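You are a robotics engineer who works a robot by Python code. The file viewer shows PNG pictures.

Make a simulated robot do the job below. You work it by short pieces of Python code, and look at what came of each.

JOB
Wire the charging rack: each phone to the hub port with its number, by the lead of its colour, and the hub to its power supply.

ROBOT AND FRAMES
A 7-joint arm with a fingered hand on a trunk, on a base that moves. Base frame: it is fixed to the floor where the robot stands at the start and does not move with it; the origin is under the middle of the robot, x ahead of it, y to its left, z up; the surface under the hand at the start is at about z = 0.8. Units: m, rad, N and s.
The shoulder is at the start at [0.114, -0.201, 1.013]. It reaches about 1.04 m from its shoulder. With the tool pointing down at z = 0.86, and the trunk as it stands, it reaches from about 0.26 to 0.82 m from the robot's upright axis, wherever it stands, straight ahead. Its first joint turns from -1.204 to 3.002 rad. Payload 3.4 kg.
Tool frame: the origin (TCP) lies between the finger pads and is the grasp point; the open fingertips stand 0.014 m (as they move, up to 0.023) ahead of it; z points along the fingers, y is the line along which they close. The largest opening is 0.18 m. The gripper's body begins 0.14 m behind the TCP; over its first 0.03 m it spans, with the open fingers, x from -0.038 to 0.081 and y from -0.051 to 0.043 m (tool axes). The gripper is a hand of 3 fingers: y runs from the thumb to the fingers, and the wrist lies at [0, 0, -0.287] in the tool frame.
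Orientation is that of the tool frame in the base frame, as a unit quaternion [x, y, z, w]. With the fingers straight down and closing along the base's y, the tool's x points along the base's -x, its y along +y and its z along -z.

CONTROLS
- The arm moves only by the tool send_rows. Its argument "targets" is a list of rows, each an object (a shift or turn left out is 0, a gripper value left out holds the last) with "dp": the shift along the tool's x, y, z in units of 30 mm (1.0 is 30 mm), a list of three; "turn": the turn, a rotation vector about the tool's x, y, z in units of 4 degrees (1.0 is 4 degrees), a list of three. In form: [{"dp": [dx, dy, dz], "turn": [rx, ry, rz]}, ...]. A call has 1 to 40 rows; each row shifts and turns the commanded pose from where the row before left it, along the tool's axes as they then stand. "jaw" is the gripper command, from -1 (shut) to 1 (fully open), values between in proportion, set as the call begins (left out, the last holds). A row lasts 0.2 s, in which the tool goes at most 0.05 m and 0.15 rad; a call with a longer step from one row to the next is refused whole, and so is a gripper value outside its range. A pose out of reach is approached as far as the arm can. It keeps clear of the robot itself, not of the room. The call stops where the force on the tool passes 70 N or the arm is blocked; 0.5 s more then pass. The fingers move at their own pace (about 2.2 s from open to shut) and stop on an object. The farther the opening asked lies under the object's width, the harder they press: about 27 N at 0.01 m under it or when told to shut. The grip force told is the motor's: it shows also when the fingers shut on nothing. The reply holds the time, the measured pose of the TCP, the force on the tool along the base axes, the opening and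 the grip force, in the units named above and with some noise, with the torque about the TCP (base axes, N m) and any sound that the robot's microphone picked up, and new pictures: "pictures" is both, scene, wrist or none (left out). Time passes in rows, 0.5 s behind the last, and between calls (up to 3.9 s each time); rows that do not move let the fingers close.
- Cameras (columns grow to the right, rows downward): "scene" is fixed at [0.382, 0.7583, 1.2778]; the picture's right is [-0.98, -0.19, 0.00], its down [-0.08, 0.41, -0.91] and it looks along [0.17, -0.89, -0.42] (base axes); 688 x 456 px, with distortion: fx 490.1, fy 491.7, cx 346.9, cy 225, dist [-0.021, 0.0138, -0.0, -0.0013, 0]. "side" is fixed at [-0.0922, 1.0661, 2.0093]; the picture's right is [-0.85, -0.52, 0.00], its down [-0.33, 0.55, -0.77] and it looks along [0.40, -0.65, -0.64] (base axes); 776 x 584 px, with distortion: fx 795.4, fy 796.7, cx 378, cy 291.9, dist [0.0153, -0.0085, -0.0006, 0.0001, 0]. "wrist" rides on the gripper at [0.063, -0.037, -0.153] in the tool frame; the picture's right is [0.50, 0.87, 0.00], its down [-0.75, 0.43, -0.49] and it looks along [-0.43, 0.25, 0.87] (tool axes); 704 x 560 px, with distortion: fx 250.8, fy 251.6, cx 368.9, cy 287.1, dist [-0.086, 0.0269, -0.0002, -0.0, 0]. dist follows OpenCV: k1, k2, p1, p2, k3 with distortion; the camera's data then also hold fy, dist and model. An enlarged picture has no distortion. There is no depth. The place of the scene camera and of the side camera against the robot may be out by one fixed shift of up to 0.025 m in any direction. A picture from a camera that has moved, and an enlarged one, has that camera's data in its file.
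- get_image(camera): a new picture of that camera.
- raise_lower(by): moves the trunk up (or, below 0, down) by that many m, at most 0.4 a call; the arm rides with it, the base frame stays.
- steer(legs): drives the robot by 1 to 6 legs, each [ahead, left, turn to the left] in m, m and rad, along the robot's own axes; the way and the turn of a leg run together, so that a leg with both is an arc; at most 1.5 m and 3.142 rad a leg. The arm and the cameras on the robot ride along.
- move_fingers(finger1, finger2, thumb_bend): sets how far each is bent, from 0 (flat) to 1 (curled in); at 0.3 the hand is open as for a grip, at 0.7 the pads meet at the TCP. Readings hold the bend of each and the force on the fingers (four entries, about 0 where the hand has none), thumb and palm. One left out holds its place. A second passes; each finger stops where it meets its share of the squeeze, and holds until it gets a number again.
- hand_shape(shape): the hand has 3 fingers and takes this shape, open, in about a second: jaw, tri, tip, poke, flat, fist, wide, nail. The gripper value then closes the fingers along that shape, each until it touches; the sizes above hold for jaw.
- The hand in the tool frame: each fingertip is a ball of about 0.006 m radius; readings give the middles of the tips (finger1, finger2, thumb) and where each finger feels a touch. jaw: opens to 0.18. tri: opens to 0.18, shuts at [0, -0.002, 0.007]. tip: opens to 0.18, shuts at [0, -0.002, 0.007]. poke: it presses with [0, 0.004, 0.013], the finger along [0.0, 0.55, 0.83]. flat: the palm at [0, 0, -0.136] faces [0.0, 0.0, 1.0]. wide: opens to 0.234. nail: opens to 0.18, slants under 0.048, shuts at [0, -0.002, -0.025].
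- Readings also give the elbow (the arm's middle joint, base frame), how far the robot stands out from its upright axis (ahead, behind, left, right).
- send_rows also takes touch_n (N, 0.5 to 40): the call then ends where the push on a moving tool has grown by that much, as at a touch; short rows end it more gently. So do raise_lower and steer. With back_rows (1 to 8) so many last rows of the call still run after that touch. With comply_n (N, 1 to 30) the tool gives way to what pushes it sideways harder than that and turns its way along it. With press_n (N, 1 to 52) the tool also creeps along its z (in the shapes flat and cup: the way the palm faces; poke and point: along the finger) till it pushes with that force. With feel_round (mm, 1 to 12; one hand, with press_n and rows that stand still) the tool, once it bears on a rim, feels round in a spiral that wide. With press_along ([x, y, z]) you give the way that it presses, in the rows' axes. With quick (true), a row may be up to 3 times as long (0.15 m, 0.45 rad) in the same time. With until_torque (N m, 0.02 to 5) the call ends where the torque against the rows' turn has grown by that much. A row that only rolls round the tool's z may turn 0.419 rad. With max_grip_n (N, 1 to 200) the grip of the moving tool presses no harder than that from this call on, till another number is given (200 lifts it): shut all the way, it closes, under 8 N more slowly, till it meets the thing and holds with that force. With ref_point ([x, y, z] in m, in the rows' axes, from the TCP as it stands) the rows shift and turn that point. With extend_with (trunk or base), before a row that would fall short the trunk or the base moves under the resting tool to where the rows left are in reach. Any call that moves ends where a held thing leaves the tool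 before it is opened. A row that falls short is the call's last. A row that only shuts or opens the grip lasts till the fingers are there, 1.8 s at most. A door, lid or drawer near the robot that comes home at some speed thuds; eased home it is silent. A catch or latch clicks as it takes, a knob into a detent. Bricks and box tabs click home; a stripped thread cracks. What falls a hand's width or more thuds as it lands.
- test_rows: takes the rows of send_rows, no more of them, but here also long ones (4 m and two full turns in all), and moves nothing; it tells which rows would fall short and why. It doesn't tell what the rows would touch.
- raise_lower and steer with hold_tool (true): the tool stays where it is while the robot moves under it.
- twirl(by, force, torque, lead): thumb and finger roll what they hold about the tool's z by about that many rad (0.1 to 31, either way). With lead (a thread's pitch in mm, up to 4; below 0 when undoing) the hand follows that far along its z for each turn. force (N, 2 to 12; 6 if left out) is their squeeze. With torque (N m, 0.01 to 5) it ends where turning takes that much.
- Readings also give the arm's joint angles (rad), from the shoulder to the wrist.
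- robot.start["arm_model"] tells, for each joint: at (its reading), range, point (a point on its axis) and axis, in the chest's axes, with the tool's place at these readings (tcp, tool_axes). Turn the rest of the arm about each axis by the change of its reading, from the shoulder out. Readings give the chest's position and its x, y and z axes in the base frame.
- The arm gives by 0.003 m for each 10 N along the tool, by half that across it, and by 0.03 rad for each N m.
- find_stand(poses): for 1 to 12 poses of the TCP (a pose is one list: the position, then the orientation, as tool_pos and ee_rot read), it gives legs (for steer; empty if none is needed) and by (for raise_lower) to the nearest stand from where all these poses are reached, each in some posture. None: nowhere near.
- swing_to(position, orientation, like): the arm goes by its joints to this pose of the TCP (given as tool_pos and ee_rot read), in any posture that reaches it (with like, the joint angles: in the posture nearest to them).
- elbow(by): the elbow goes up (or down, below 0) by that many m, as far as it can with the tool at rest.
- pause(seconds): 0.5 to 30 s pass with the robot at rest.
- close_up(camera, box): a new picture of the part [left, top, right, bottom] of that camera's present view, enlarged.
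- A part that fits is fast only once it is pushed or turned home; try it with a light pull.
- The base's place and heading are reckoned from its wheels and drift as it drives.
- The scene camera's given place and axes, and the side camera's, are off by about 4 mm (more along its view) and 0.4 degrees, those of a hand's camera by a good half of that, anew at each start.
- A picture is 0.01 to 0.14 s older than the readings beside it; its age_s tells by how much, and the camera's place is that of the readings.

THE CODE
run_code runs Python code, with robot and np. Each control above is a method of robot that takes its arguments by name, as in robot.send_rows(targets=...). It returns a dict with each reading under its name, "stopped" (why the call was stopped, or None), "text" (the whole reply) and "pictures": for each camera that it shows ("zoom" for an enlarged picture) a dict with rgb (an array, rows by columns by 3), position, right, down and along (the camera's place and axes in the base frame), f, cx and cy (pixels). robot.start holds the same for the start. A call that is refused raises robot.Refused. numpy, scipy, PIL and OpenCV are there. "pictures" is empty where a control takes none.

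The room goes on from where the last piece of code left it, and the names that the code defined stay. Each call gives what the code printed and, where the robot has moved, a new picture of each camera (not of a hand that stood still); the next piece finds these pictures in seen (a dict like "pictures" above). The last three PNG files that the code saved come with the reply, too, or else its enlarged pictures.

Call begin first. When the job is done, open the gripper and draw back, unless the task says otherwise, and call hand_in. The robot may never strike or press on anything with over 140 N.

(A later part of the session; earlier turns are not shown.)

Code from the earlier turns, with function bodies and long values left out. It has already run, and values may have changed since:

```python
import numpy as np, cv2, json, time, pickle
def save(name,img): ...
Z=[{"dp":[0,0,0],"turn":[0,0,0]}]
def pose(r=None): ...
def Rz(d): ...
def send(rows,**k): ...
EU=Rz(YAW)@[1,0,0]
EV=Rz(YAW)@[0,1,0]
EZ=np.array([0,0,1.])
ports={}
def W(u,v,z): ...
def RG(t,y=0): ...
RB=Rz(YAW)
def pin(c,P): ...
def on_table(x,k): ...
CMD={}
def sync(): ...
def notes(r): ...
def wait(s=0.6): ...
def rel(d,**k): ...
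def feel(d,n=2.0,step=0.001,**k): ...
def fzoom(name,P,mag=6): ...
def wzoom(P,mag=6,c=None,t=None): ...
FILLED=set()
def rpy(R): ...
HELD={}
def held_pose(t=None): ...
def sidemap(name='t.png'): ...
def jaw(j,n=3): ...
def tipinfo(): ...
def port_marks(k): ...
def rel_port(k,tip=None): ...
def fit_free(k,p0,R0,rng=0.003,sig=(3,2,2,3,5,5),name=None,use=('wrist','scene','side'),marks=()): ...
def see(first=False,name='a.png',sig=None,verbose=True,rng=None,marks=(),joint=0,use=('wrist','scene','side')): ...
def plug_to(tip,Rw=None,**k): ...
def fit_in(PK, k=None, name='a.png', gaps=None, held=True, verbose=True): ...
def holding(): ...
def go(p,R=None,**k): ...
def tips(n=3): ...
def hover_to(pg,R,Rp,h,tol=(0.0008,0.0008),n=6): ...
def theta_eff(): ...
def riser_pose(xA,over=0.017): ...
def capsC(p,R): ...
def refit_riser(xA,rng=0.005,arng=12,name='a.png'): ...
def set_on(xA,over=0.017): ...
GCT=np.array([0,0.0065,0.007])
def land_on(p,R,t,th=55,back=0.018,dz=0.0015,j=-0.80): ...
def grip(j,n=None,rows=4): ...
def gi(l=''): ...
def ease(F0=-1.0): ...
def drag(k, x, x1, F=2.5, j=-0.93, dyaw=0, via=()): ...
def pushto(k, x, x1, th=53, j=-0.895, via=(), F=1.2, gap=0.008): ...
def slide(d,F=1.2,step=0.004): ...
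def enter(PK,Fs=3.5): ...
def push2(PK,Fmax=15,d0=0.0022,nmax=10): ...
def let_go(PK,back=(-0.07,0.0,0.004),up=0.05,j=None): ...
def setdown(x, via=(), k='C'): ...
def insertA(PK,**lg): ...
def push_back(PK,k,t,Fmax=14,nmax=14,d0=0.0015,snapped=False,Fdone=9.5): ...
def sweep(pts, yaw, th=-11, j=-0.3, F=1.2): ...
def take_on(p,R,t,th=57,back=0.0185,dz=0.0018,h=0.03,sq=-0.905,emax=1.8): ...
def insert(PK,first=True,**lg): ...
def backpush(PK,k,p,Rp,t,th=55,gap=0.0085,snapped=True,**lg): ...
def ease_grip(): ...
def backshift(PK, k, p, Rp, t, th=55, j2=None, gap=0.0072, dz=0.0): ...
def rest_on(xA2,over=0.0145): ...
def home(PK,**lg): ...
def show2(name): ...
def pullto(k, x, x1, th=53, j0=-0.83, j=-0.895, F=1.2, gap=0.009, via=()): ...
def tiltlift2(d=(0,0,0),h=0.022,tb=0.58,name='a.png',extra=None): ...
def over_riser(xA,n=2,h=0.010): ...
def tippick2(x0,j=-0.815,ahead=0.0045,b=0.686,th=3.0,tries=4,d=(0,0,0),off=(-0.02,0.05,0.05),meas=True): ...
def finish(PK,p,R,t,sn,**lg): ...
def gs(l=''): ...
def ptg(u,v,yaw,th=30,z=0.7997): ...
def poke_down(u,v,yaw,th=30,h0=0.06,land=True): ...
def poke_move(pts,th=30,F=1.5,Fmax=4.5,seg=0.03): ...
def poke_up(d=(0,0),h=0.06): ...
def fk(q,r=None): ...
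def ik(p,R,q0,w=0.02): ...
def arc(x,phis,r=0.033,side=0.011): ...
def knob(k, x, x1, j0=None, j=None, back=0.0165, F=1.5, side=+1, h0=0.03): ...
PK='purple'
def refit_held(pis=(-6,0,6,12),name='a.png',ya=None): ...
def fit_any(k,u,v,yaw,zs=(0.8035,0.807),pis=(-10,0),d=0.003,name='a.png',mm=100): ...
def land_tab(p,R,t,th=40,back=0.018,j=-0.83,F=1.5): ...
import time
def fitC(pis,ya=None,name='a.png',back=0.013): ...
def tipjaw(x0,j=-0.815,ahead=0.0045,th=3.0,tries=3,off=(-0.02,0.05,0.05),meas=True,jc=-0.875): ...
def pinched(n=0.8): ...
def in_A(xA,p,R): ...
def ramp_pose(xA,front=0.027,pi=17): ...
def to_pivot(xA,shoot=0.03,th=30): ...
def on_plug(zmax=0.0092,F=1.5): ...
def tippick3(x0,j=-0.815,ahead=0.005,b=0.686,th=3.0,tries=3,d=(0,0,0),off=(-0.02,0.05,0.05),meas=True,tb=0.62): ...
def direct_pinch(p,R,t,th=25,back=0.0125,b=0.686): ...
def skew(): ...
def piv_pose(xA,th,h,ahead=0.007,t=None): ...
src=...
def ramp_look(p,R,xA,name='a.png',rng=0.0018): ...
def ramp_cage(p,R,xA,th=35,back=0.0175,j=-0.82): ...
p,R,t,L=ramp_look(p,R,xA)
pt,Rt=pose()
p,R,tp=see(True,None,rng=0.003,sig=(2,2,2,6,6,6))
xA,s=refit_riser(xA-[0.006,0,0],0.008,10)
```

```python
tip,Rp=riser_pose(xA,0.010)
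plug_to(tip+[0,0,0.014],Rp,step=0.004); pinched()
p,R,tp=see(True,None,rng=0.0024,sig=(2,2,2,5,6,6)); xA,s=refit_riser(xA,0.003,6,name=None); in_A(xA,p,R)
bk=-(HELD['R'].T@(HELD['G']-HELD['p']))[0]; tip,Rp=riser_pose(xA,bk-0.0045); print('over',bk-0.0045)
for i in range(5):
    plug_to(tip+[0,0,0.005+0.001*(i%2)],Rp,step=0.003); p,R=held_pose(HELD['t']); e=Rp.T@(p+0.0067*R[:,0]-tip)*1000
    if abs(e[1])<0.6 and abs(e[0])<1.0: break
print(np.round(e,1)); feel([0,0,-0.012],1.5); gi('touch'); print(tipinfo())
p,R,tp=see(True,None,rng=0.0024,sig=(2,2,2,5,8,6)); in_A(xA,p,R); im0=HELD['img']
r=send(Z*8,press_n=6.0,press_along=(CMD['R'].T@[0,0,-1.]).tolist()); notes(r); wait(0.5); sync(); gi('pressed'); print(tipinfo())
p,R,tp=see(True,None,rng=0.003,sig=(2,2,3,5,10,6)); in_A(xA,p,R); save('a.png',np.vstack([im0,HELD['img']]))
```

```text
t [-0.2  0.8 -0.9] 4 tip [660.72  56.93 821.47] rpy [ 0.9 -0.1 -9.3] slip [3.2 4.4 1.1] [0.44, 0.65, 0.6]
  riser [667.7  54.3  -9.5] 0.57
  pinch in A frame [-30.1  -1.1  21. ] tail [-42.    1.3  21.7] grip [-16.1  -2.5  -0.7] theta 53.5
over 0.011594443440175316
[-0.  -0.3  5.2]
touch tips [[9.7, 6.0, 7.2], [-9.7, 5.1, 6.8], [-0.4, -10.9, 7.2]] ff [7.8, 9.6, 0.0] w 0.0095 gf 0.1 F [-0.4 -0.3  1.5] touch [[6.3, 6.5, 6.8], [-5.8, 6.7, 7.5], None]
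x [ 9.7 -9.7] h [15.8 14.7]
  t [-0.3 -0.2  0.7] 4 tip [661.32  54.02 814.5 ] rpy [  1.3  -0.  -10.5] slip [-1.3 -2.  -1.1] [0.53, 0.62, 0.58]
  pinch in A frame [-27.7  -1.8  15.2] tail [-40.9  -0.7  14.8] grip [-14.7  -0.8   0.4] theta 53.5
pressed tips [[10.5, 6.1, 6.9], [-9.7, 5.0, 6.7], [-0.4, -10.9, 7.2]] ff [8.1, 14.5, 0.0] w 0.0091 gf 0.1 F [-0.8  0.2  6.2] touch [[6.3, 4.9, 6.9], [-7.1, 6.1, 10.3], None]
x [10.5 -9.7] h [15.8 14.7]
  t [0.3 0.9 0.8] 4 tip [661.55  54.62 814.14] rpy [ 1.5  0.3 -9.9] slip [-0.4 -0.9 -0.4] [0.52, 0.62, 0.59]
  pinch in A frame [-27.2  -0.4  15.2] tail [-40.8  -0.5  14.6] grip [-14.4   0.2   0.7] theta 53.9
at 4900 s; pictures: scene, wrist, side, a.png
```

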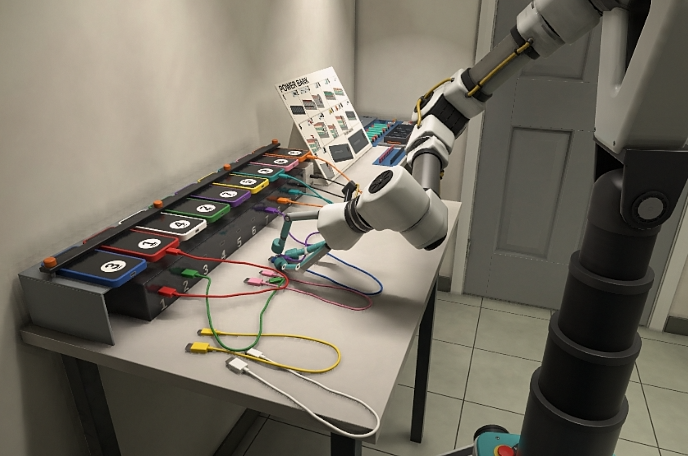

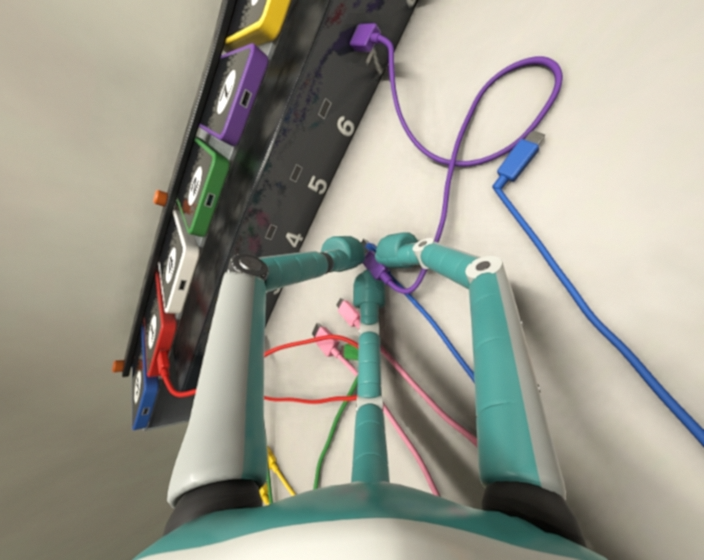

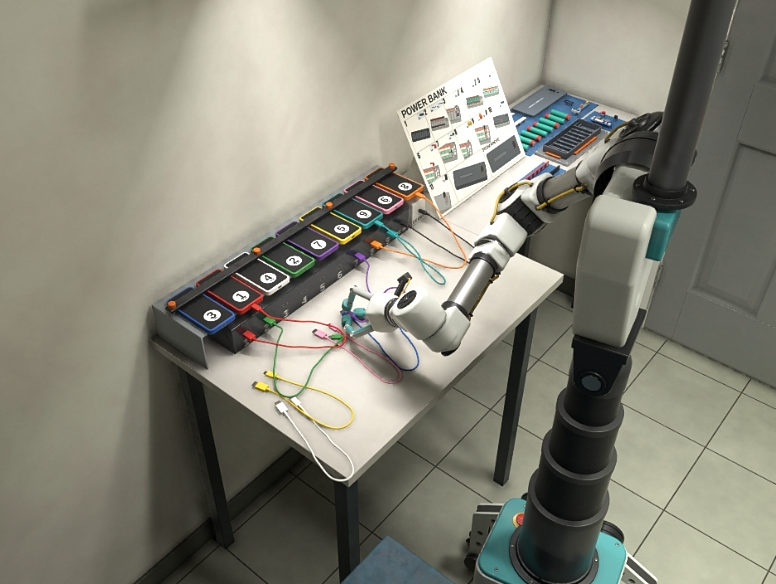

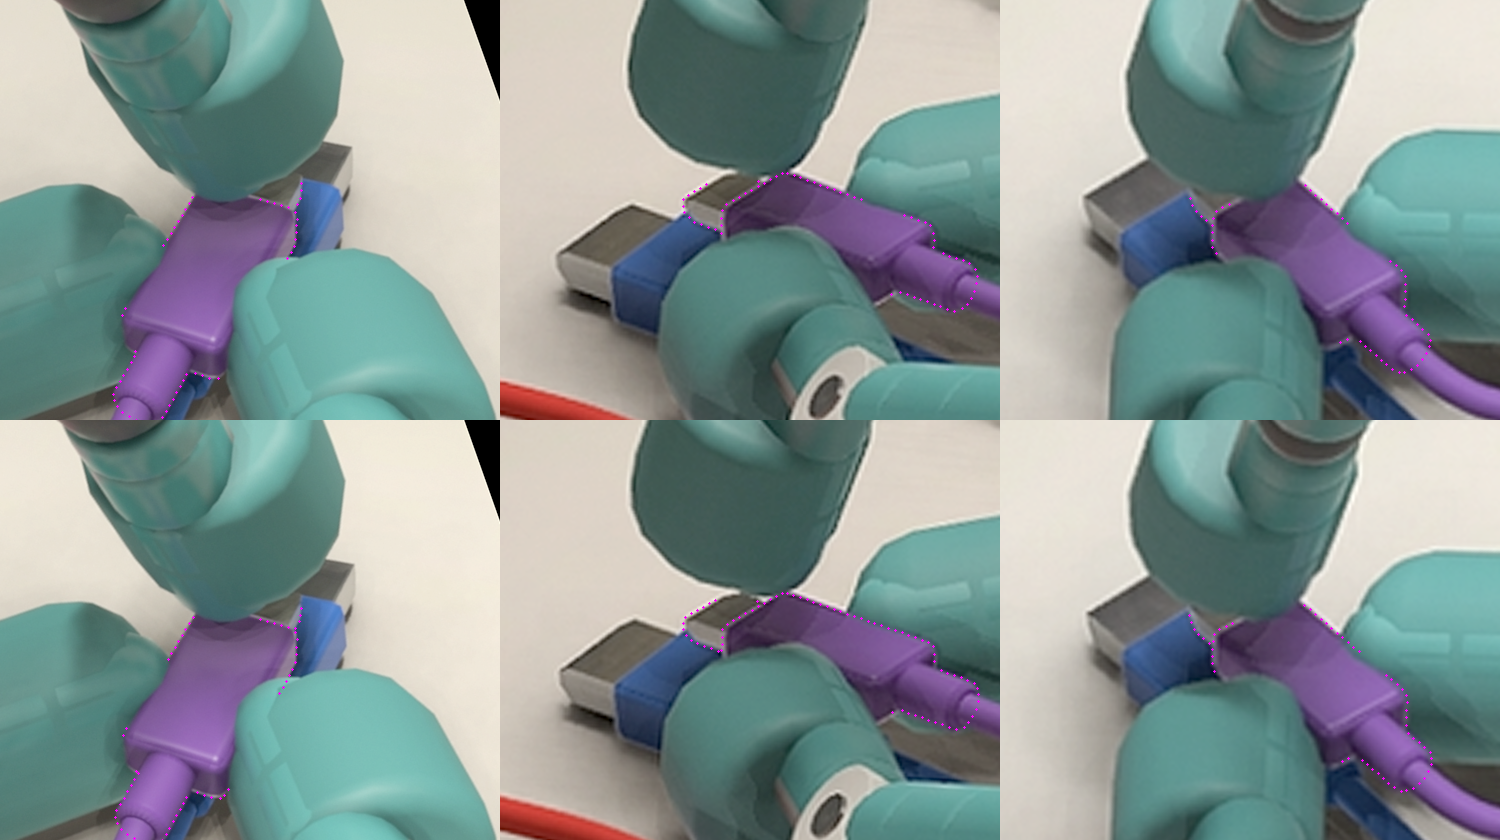

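```python
rel([0,0,0.004],step=0.0015,lrn=False); gs('up')
rel(W(0.03,-0.035,0.001),step=0.004,lrn=False); gs('aside')
grip(-0.925,14,3); gs('-0.925')
for i in range(10):
    if not holding(): break
    wait(1.5); gs(str(i))
if holding(): p,R,tp=see(True,'a.png',rng=0.003,sig=(2,2,2,6,6,6)); print('grip',np.round(HELD['R'].T@(HELD['G']-HELD['p'])*1000,1),theta_eff())
```

```text
up x [  9.5 -11.6] y [  4.9   7.  -10.9] ff [7.5, 11.7, 0.1] w 0.0102 touch [[5.1, 5.4, 7.3], [-7.0, 7.3, 10.2], None]
aside x [ 9.  -9.4] y [  5.3   6.3 -10.9] ff [7.4, 7.4, 0.1] w 0.0106 touch [[6.0, 6.3, 6.9], [-6.0, 6.2, 7.0], None]
-0.925 x [ 10.  -10.1] y [ 3.4  3.2 -3.9] ff [6.7, 6.6, 3.7] w 0.0074 touch [[5.9, 3.4, 6.9], [-5.5, 2.8, 6.4], [-0.7, -0.4, 7.5]]
0 x [ 11.1 -10.3] y [ 5.   4.8 -9.4] ff [1.7, 1.7, 0.1] w 0.0078 touch [[5.5, 5.0, 7.9], [-5.8, 4.6, 7.9], None]
1 x [ 9.  -9.9] y [ 4.4  4.7 -9.4] ff [4.6, 4.7, 0.0] w 0.0074 touch [[6.4, 5.0, 8.3], [-6.6, 6.1, 7.2], None]
2 x [ 9.  -9.9] y [ 4.4  4.7 -9.4] ff [6.8, 6.7, 0.0] w 0.0075 touch [[6.0, 5.3, 8.5], [-6.0, 5.0, 7.9], None]
3 x [ 9.  -9.9] y [ 4.4  4.7 -9.4] ff [9.0, 9.2, 0.1] w 0.0076 touch [[6.4, 4.8, 8.1], [-5.9, 5.4, 8.6], None]
4 x [  9.  -10.3] y [ 4.4  5.6 -9.4] ff [10.6, 10.6, 0.0] w 0.0076 touch [[5.1, 4.8, 7.1], [-6.6, 4.7, 7.8], None]
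5 x [  9. -10.] y [ 4.4  5.4 -9.4] ff [12.1, 12.3, 0.0] w 0.0075 touch [[6.2, 4.9, 7.4], [-6.0, 5.5, 8.2], None]
6 x [  9.  -10.6] y [ 4.5  4.8 -9.4] ff [13.2, 13.1, 0.0] w 0.0075 touch [[6.1, 4.5, 6.6], [-5.8, 5.1, 8.5], None]
7 x [ 8.2 -8.6] y [ 5.3  4.4 -9.4] ff [15.0, 15.1, 0.1] w 0.0076 touch [[6.1, 4.4, 7.5], [-5.9, 4.5, 6.8], None]
8 x [ 8.2 -8.6] y [ 5.3  4.4 -9.4] ff [16.0, 15.8, 0.0] w 0.0075 touch [[5.9, 5.5, 7.1], [-6.0, 4.3, 8.0], None]
9 x [ 8.2 -8.6] y [ 5.3  4.4 -9.4] ff [16.9, 17.0, 0.0] w 0.0071 touch [[6.6, 5.6, 7.0], [-5.9, 4.4, 6.8], None]
  t [-1.2  1.8  1. ] 4 tip [691.98  19.45 815.49] rpy [ -3.    1.3 -10.2] slip [1.6 0.  0.2] [0.52, 0.61, 0.59]
grip [-16.    0.2   0.3] 54.918089912355164
at 4922 s; pictures: scene, wrist, side, a.png
```

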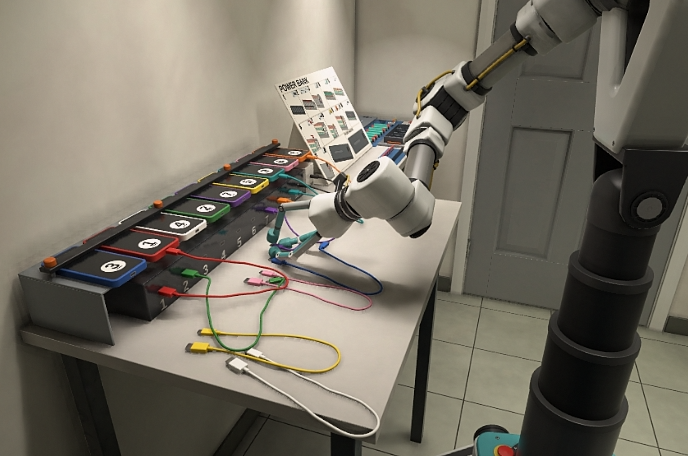

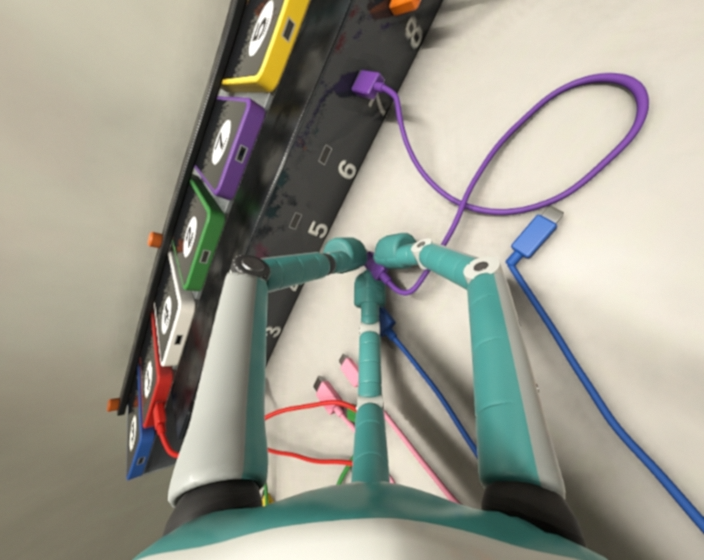

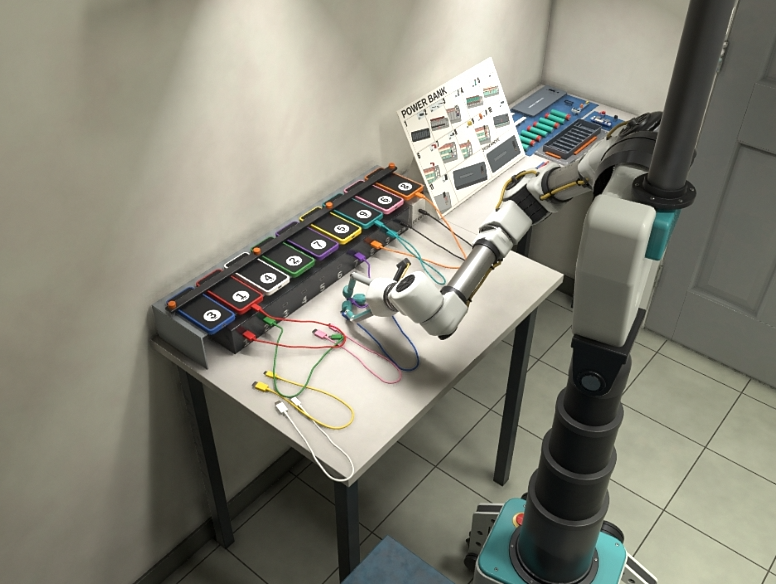

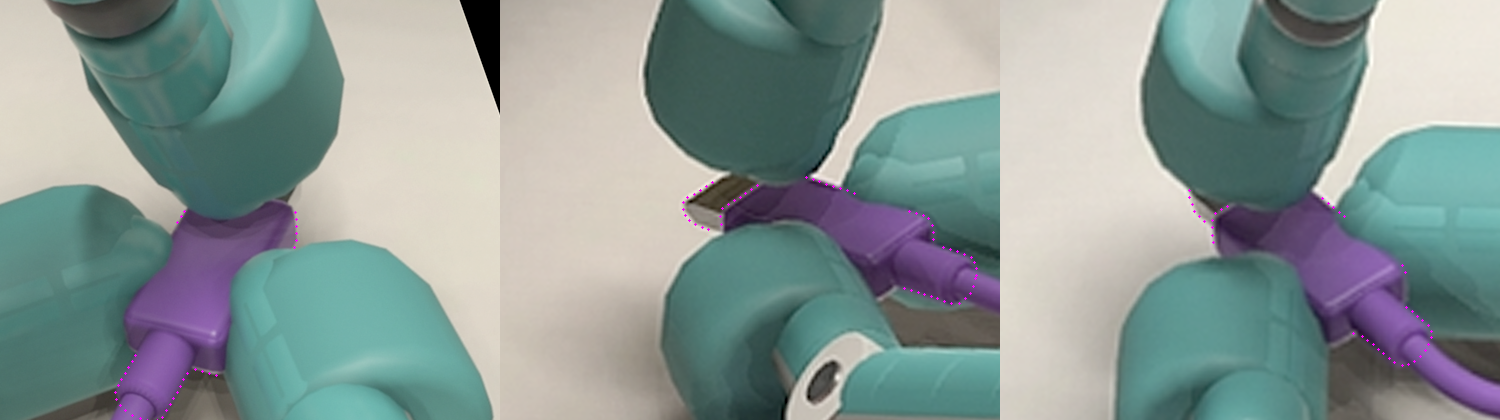

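```python
grip(-0.914,200,3); gs('-0.914'); wait(2.0); gs('2s'); wait(2.0); gs('4s')
if holding():
    rel([0,0,0.012],step=0.004,lrn=False,w=0)
    plug_to(W(0.70,0.008,0.86),step=0.006,w=0); pinched()
    plug_to(ports[PK]-0.035*EU,step=0.006); pinched(); gs('carried')
    p,R,tip=see(True,marks=[port_marks(PK)],sig=(2,2,2,4,6,5),rng=0.003); print('grip',np.round(HELD['R'].T@(HELD['G']-HELD['p'])*1000,1),theta_eff())
```

```text
-0.914 x [ 8.2 -8.6] y [ 5.3  4.4 -9.2] ff [17.4, 17.6, 0.0] w 0.0082 touch [[6.1, 4.8, 6.9], [-5.3, 5.2, 7.1], None]
2s x [ 8.2 -8.6] y [ 5.3  4.4 -9.2] ff [18.8, 18.7, 0.0] w 0.0084 touch [[6.3, 5.4, 6.6], [-6.4, 4.7, 7.1], None]
4s x [10.1 -8.6] y [ 5.   4.4 -9.2] ff [18.3, 18.3, 0.0] w 0.0089 touch [[6.3, 4.6, 6.6], [-5.9, 4.7, 7.1], None]
carried x [ 9.2 -8.1] y [ 4.6  4.5 -9.2] ff [20.2, 20.1, 0.0] w 0.0084 touch [[6.4, 5.5, 6.6], [-5.9, 4.7, 7.2], None]
  t [ 0.8  0.7 -0.6] 4 tip [722.28  -5.03 894.64] rpy [-1.4 -0.2 -0.5] slip [-1.7  0.8  0.9] [0.49, 0.49, 0.49]
grip [-14.3  -0.5  -0.5] 54.51539454013517
at 4932 s; pictures: scene, wrist, side, a.png
```

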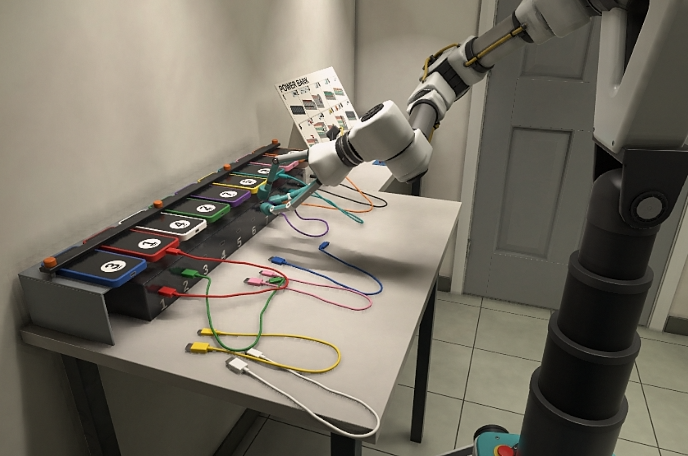

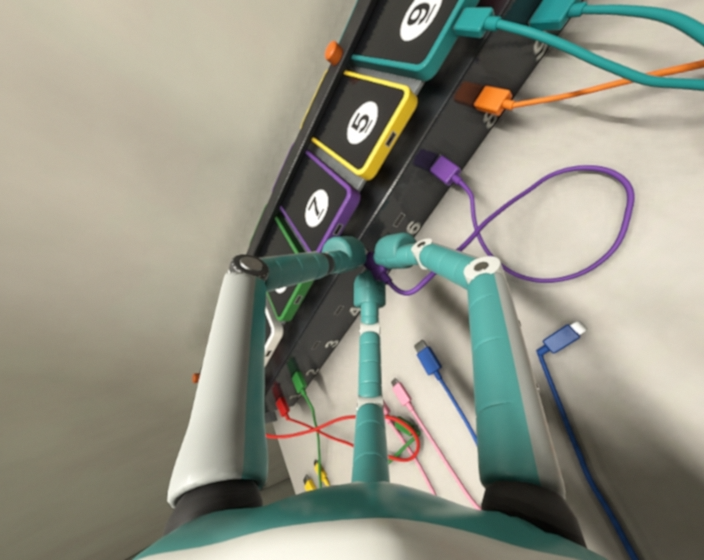

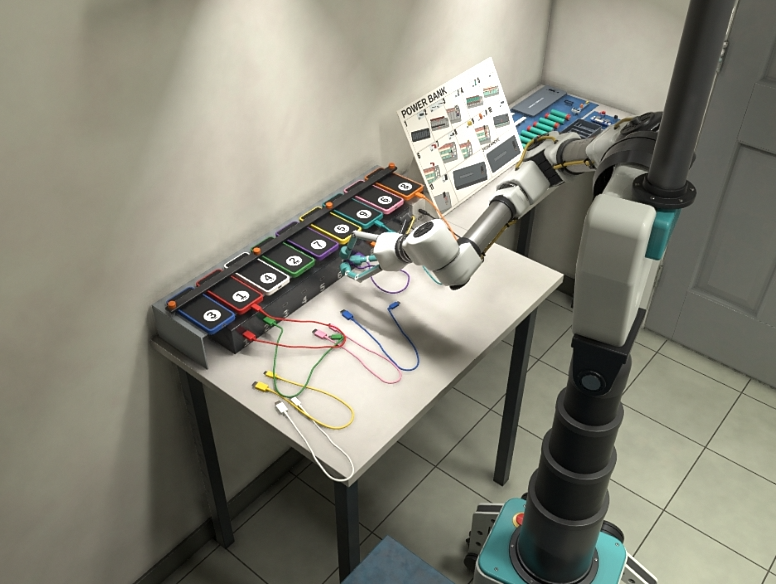

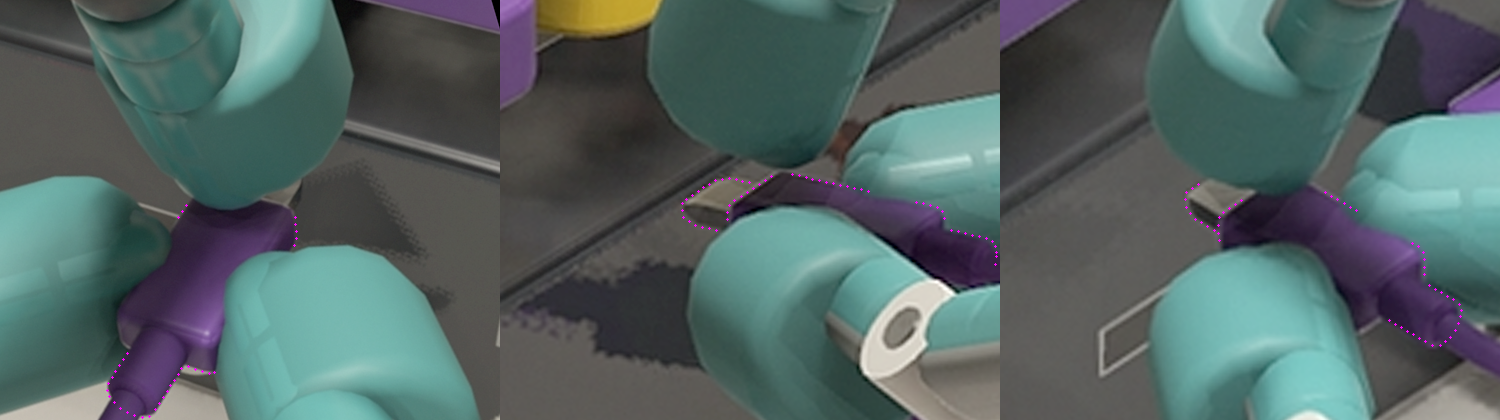

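```python
p,R,t=enter(PK,Fs=3.0); gs('entered'); e=rel_port(PK,p); a=rpy(R)
if e[0]>-5.75 and max(abs(a[1]),abs(a[2]))<5:
    sn=push2(PK,Fmax=14); gs('pushed'); p,R,t,img=fit_in(PK)
```

```text
t [-0.3  0.7  0.2] 4 tip [745.71  -3.85 894.89] rpy [-0.2 -0.5 -1. ] slip [ 0.3  0.5 -0.5] [0.44, 0.48, 0.49]
  approach [-5.38  0.71 -1.54] tries 3
  t [ 1.3 -0.4  1.9] 4 tip [753.17  -2.51 895.76] rpy [-0.1 -0.1 -0. ] slip [-1.6  0.7 -1.7] [0.43, 0.42, 0.45]
  before [-5.37  0.29 -1.54]
  approach [-3.08 -0.17 -0.04] tries 2
  creep [(-3.2, -0.3, 0.2, 0.2), (-0.9, -0.3, 0.6, -0.1), (-0.2, 0.2, -0.6, -1.1), (0.4, 0.1, 1.0, -1.6), (0.5, 1.0, 0.2, -2.9), (1.0, 0.9, -0.0, -3.8)]
  crept p [735.9  -3.1 906.5] F [-3.8  0.  -0.3] b [0.68, 0.68, 0.68] ff [22.1, 22.1, 0.1] touch [[7.3, 5.9, 7.2], [-5.9, 6.1, 7.2], None]
  in purple front [-5.34  0.04 -0.22] rpy [-1.4  0.5  0.3] [0.45, 0.42, 0.44] t [0.8 0.8 0.2]
entered x [ 8.9 -8.1] y [ 6.3  4.5 -9.2] ff [22.1, 22.1, 0.1] w 0.0086 touch [[7.3, 5.9, 7.2], [-5.9, 6.1, 7.2], None]
!! heard: snap
  push [(-3.0, -6.1, 0.0), (-2.3, -8.2, 0.0), (-1.7, -9.5, 0.0), (2.8, -7.6, 0.0), (3.3, -10.3, 0.3)] SNAP
  end p [744.6  -3.  905. ] F [-10.8  -0.7   0.8] b [0.68, 0.68, 0.68] ff [22.1, 21.3, 0.3] touch [[5.6, 6.0, 7.3], [-5.9, 6.3, 6.6], [-0.1, -7.1, 12.1]]
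pushed x [ 8.9 -8.2] y [ 6.3  5.3 -9.2] ff [22.1, 21.3, 0.3] w 0.0092 touch [[5.6, 6.0, 7.3], [-5.9, 6.3, 6.6], [-0.1, -7.1, 12.1]]
  in purple front [ 0.62 -0.03 -0.06] rpy [ 0.2 -3.3 -0.4] [0.46, 0.49, 0.5] t [1.3 0.3 1.5]
at 4951 s; pictures: scene, wrist, side, a.png
```

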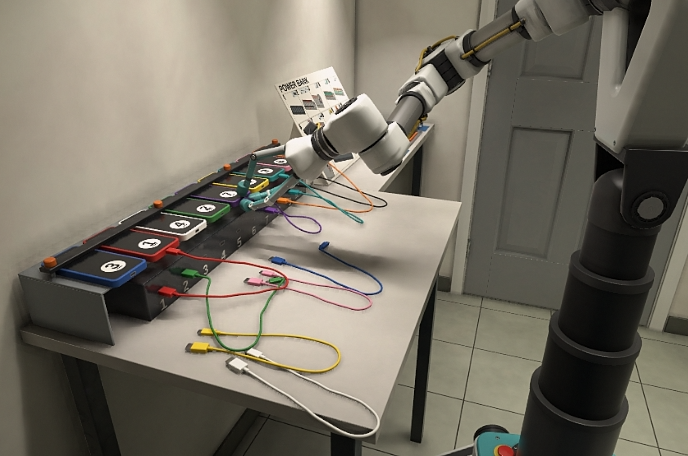

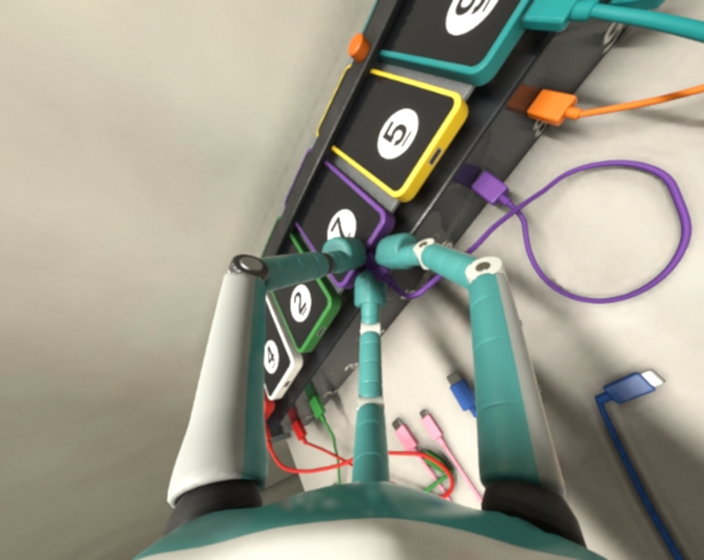

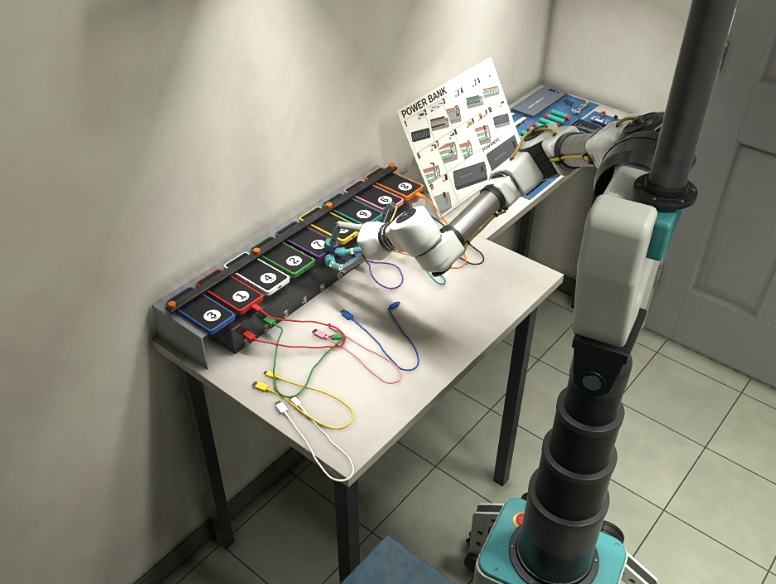

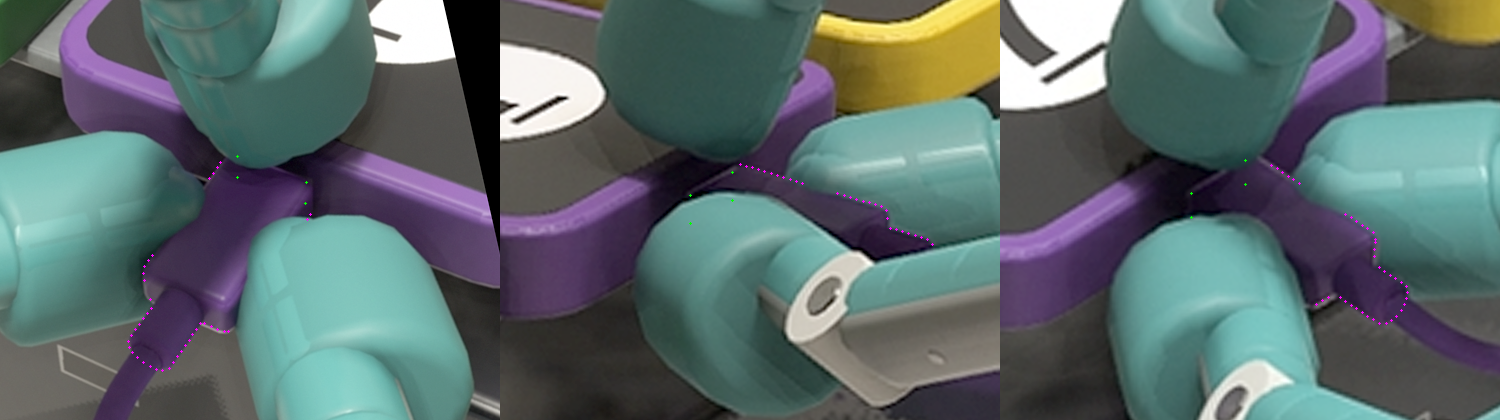

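```python
p,R,t=let_go(PK,back=(-0.05,0.01,0.02),up=0.03); print(FILLED)
```

```text
open p [742.   -4.9 907.1] F [ 0.1  0.7 -0.2] b [0.66, 0.66, 0.66] ff [0.0, 0.3, 0.0] touch []
  in purple front [-0.11 -0.07 -0.03] rpy [-0.8 -2.   0.5] [0.54, 0.56, 0.59] t [0.7 1.8 0.8]
  SEATED purple
{'H1', 'H8', 'H2', 'teal', 'DCOUT', 'orange', 'H9', 'H7', 'red', 'purple', 'DCIN'}
at 4967 s; pictures: scene, wrist, side, a.png
```

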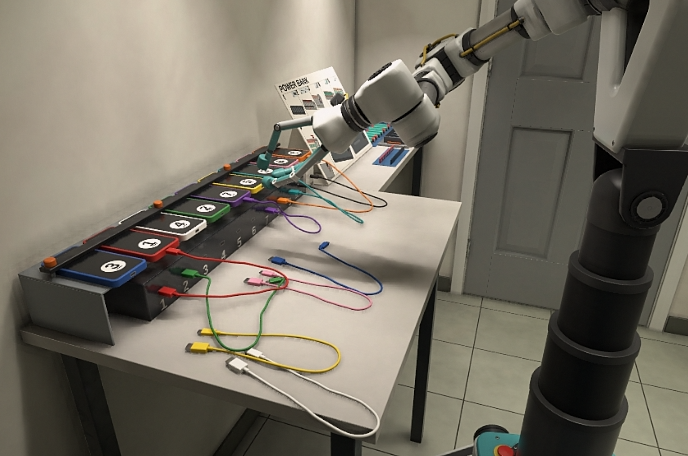

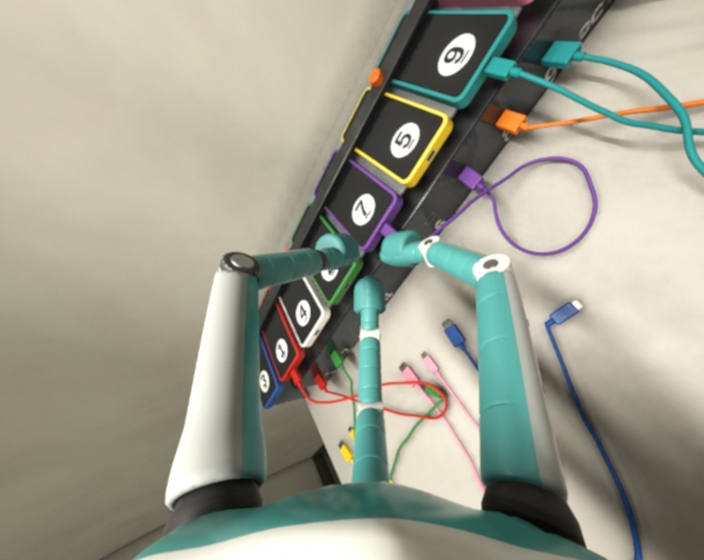

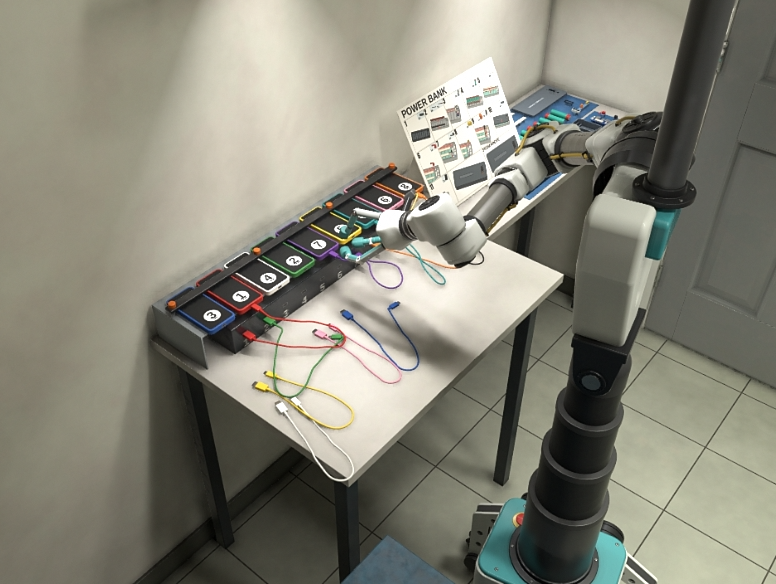

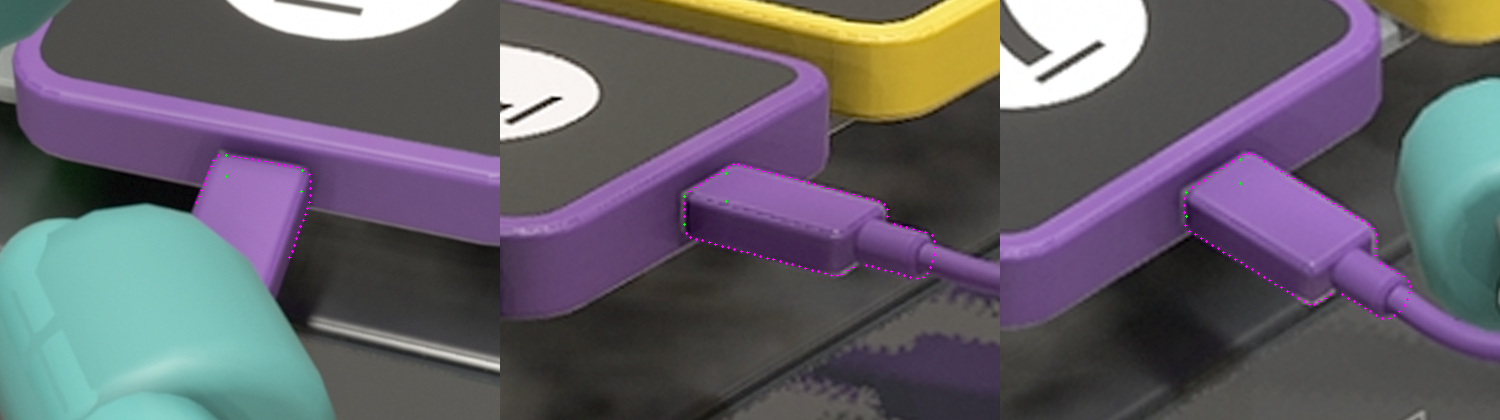

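```python
print(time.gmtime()[3:5])
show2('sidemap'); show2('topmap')
go(W(0.60,-0.10,0.95),RG(50,0),step=0.015,touch_n=5)
im=sidemap('t.png')
```

```text
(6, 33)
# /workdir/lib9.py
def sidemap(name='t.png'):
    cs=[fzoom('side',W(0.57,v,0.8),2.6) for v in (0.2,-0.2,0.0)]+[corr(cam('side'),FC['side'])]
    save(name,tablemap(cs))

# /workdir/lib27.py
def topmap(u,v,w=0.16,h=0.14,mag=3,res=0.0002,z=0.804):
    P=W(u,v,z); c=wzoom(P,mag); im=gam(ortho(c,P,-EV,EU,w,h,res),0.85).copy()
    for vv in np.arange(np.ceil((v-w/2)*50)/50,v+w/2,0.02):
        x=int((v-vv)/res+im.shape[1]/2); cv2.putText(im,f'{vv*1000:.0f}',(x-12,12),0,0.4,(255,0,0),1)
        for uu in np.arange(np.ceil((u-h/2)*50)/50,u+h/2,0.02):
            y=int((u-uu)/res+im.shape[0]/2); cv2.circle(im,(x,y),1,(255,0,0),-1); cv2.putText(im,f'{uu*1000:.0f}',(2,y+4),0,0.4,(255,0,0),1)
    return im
at 4974 s; pictures: scene, wrist, side, t.png
```

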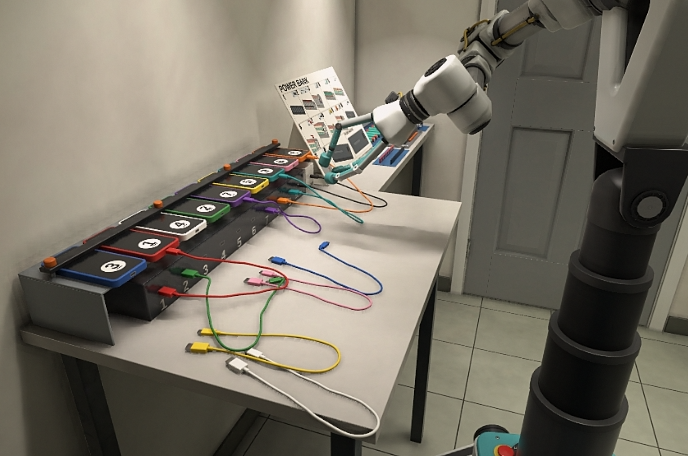

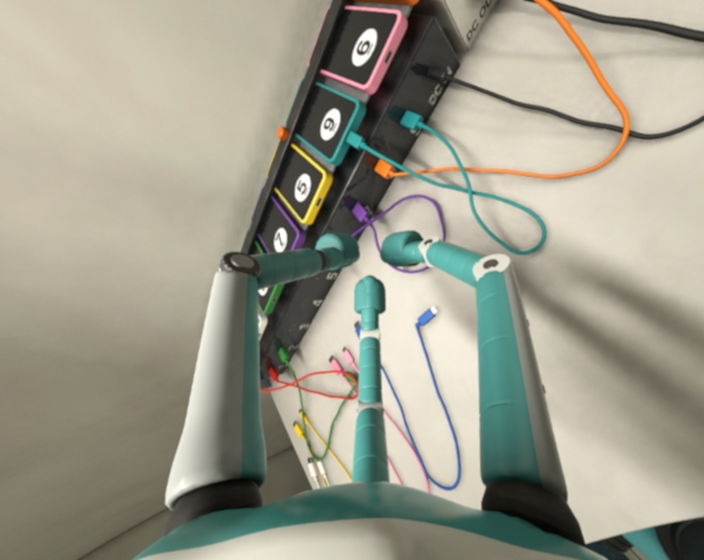

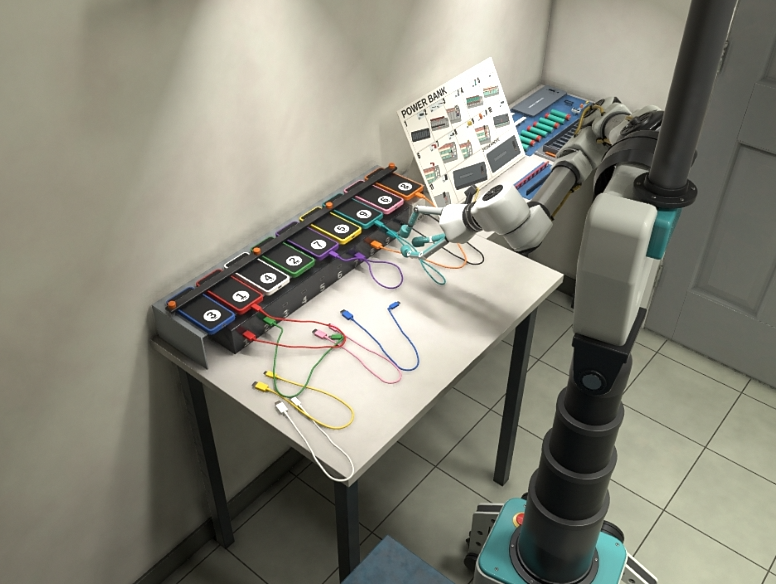

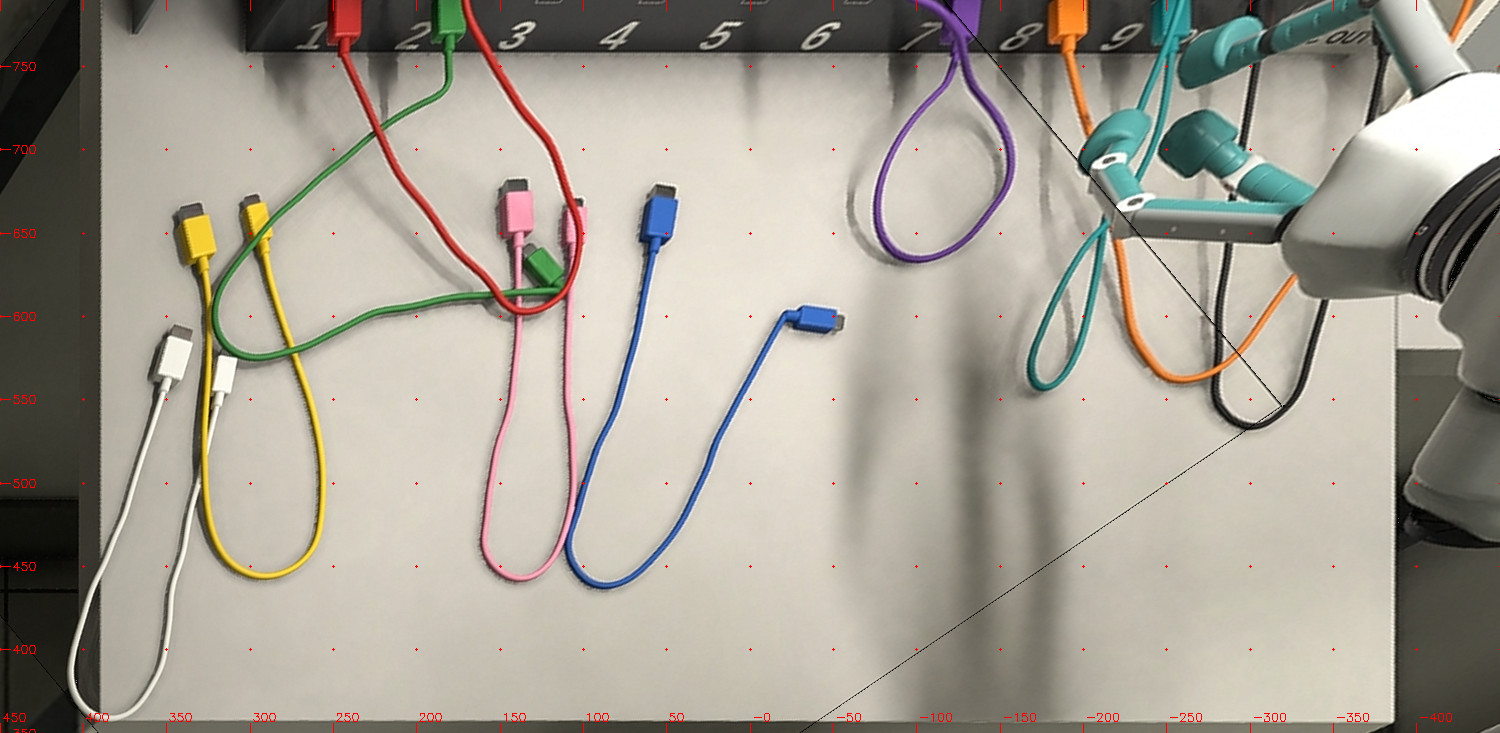

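```python
import inspect
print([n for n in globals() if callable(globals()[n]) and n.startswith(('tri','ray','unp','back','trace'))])
P=W(0.65,0.19,0.83); a=fzoom('scene',P,2.6); b=fzoom('side',P,4)
from PIL import Image
def rs(im,h): return cv2.resize(im,(int(im.shape[1]*h/im.shape[0]),h))
save('a.png',np.hstack([rs(a['rgb'],560),rs(b['rgb'],560)])); print(a['rgb'].shape,b['rgb'].shape); ZA,ZB=a,b
```

```text
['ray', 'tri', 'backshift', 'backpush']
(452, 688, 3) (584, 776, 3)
at 4974 s; pictures: a.png
```

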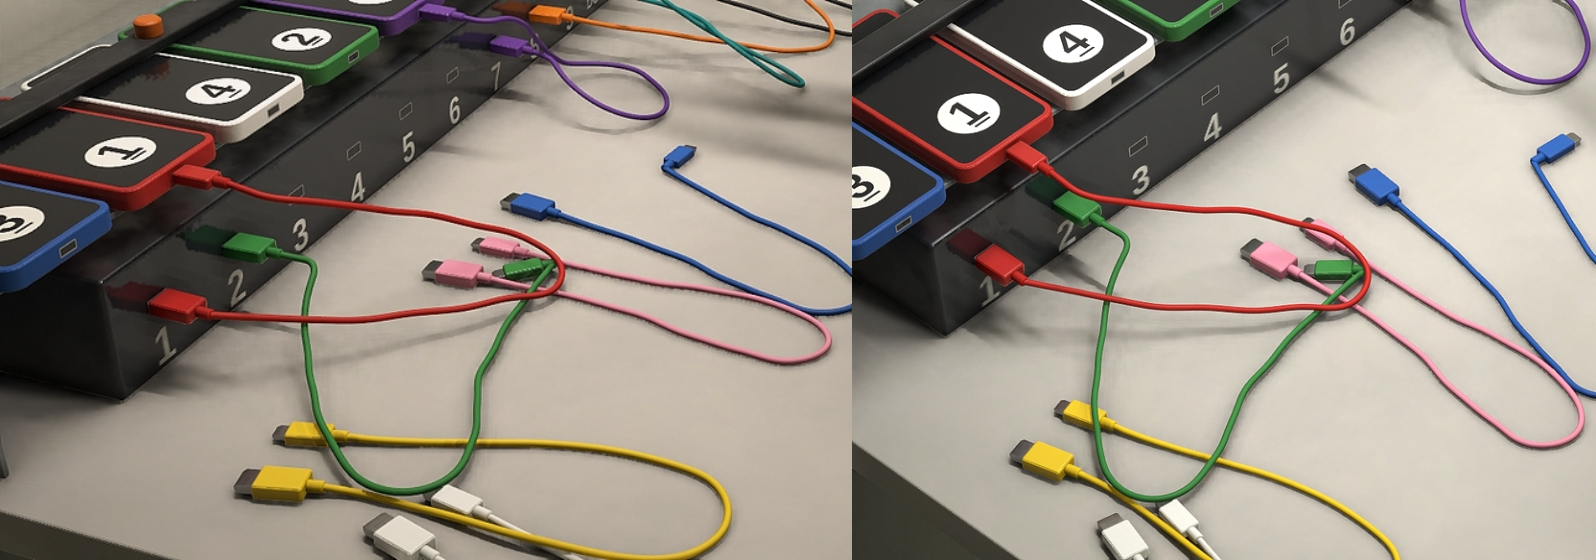

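```python
src='''
HUE={'red':(0,9),'orange':(13,6),'yellow':(25,7),'green':(65,18),'teal':(89,7),'blue':(110,10),'purple':(135,12),'pink':(170,8)}
def cmask(rgb,col,d=1):
    h=cv2.cvtColor(np.ascontiguousarray(rgb),cv2.COLOR_RGB2HSV).astype(int); c,w=HUE[col]; dh=np.minimum((h[...,0]-c)%180,(c-h[...,0])%180)
    m=(dh<=w)&(h[...,1]>(60 if col=='pink' else 120 if col in('red','orange','yellow') else 85))&(h[...,2]>45)
    if col=='pink': m&=h[...,1]<150
    return cv2.dilate(m.astype(np.uint8),np.ones((2*d+1,2*d+1),np.uint8))>0
def carve(col,cs,ur,vr,zr=(0.801,0.92),d=2,step=0.002,cell=0.02):
    g=np.array(np.meshgrid(np.arange(*ur,step),np.arange(*vr,step),np.arange(*zr,step),indexing='ij')).reshape(3,-1).T
    P=W(0,0,0)+g[:,:1]*EU+g[:,1:2]*EV+g[:,2:]*EZ
    for c in cs:
        m=cmask(c['rgb'],col,d); q=np.round(pin(c,P)[0]).astype(int); H,Wd=m.shape
        ok=(q[:,0]>=0)&(q[:,1]>=0)&(q[:,0]<Wd)&(q[:,1]<H); ok[ok]=m[q[ok,1],q[ok,0]]; P=P[ok]; g=g[ok]
    out={}
    for x in g: out.setdefault(tuple((x[:2]//cell).astype(int)),[]).append(x)
    print(col,[tuple(int(round(y)) for y in np.median(v,0)*1000) for k,v in sorted(out.items()) if len(v)>=4])
    return g
'''
open('/workdir/lib66.py','w').write(src); exec(src)
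go(W(0.56,0.12,0.96),RG(35,0),step=0.015,touch_n=5,w=0.8)
P=W(0.65,0.19,0.83); cs=[fzoom('scene',P,2.6),fzoom('side',P,4),wzoom(P,1.8)]
g=carve('red',cs,(0.55,0.73),(0.10,0.30),d=3); g=carve('green',cs,(0.55,0.73),(0.10,0.33),(0.801,0.85),d=3)
save('a.png',cs[2]['rgb'])
```

```text
red [(612, 114, 809), (611, 158, 833), (616, 166, 835), (630, 114, 815), (634, 128, 829), (624, 172, 813), (634, 184, 813), (640, 118, 817), (648, 130, 829), (654, 142, 837), (642, 192, 813), (660, 138, 833), (664, 150, 843), (668, 160, 851), (674, 188, 867), (680, 190, 865), (728, 236, 897)]
green [(577, 197, 848), (578, 208, 847), (576, 228, 845), (574, 276, 817), (572, 288, 813), (574, 306, 807), (596, 154, 829), (592, 174, 835), (594, 184, 829), (586, 212, 835), (590, 228, 821), (590, 246, 809), (584, 262, 803), (582, 316, 805), (592, 322, 807), (615, 117, 806), (616, 124, 809), (602, 156, 823), (606, 170, 811), (606, 186, 809), (600, 228, 805), (614, 318, 805), (606, 322, 805), (624, 118, 805), (628, 128, 807), (630, 308, 805), (640, 126, 801), (654, 290, 807), (641, 300, 805), (678, 258, 815), (670, 270, 809), (662, 282, 805), (698, 218, 843), (696, 232, 835), (688, 248, 815), (680, 260, 809), (708, 212, 833), (702, 226, 821), (726, 206, 839)]
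at 4984 s; pictures: scene, wrist, side, a.png
```

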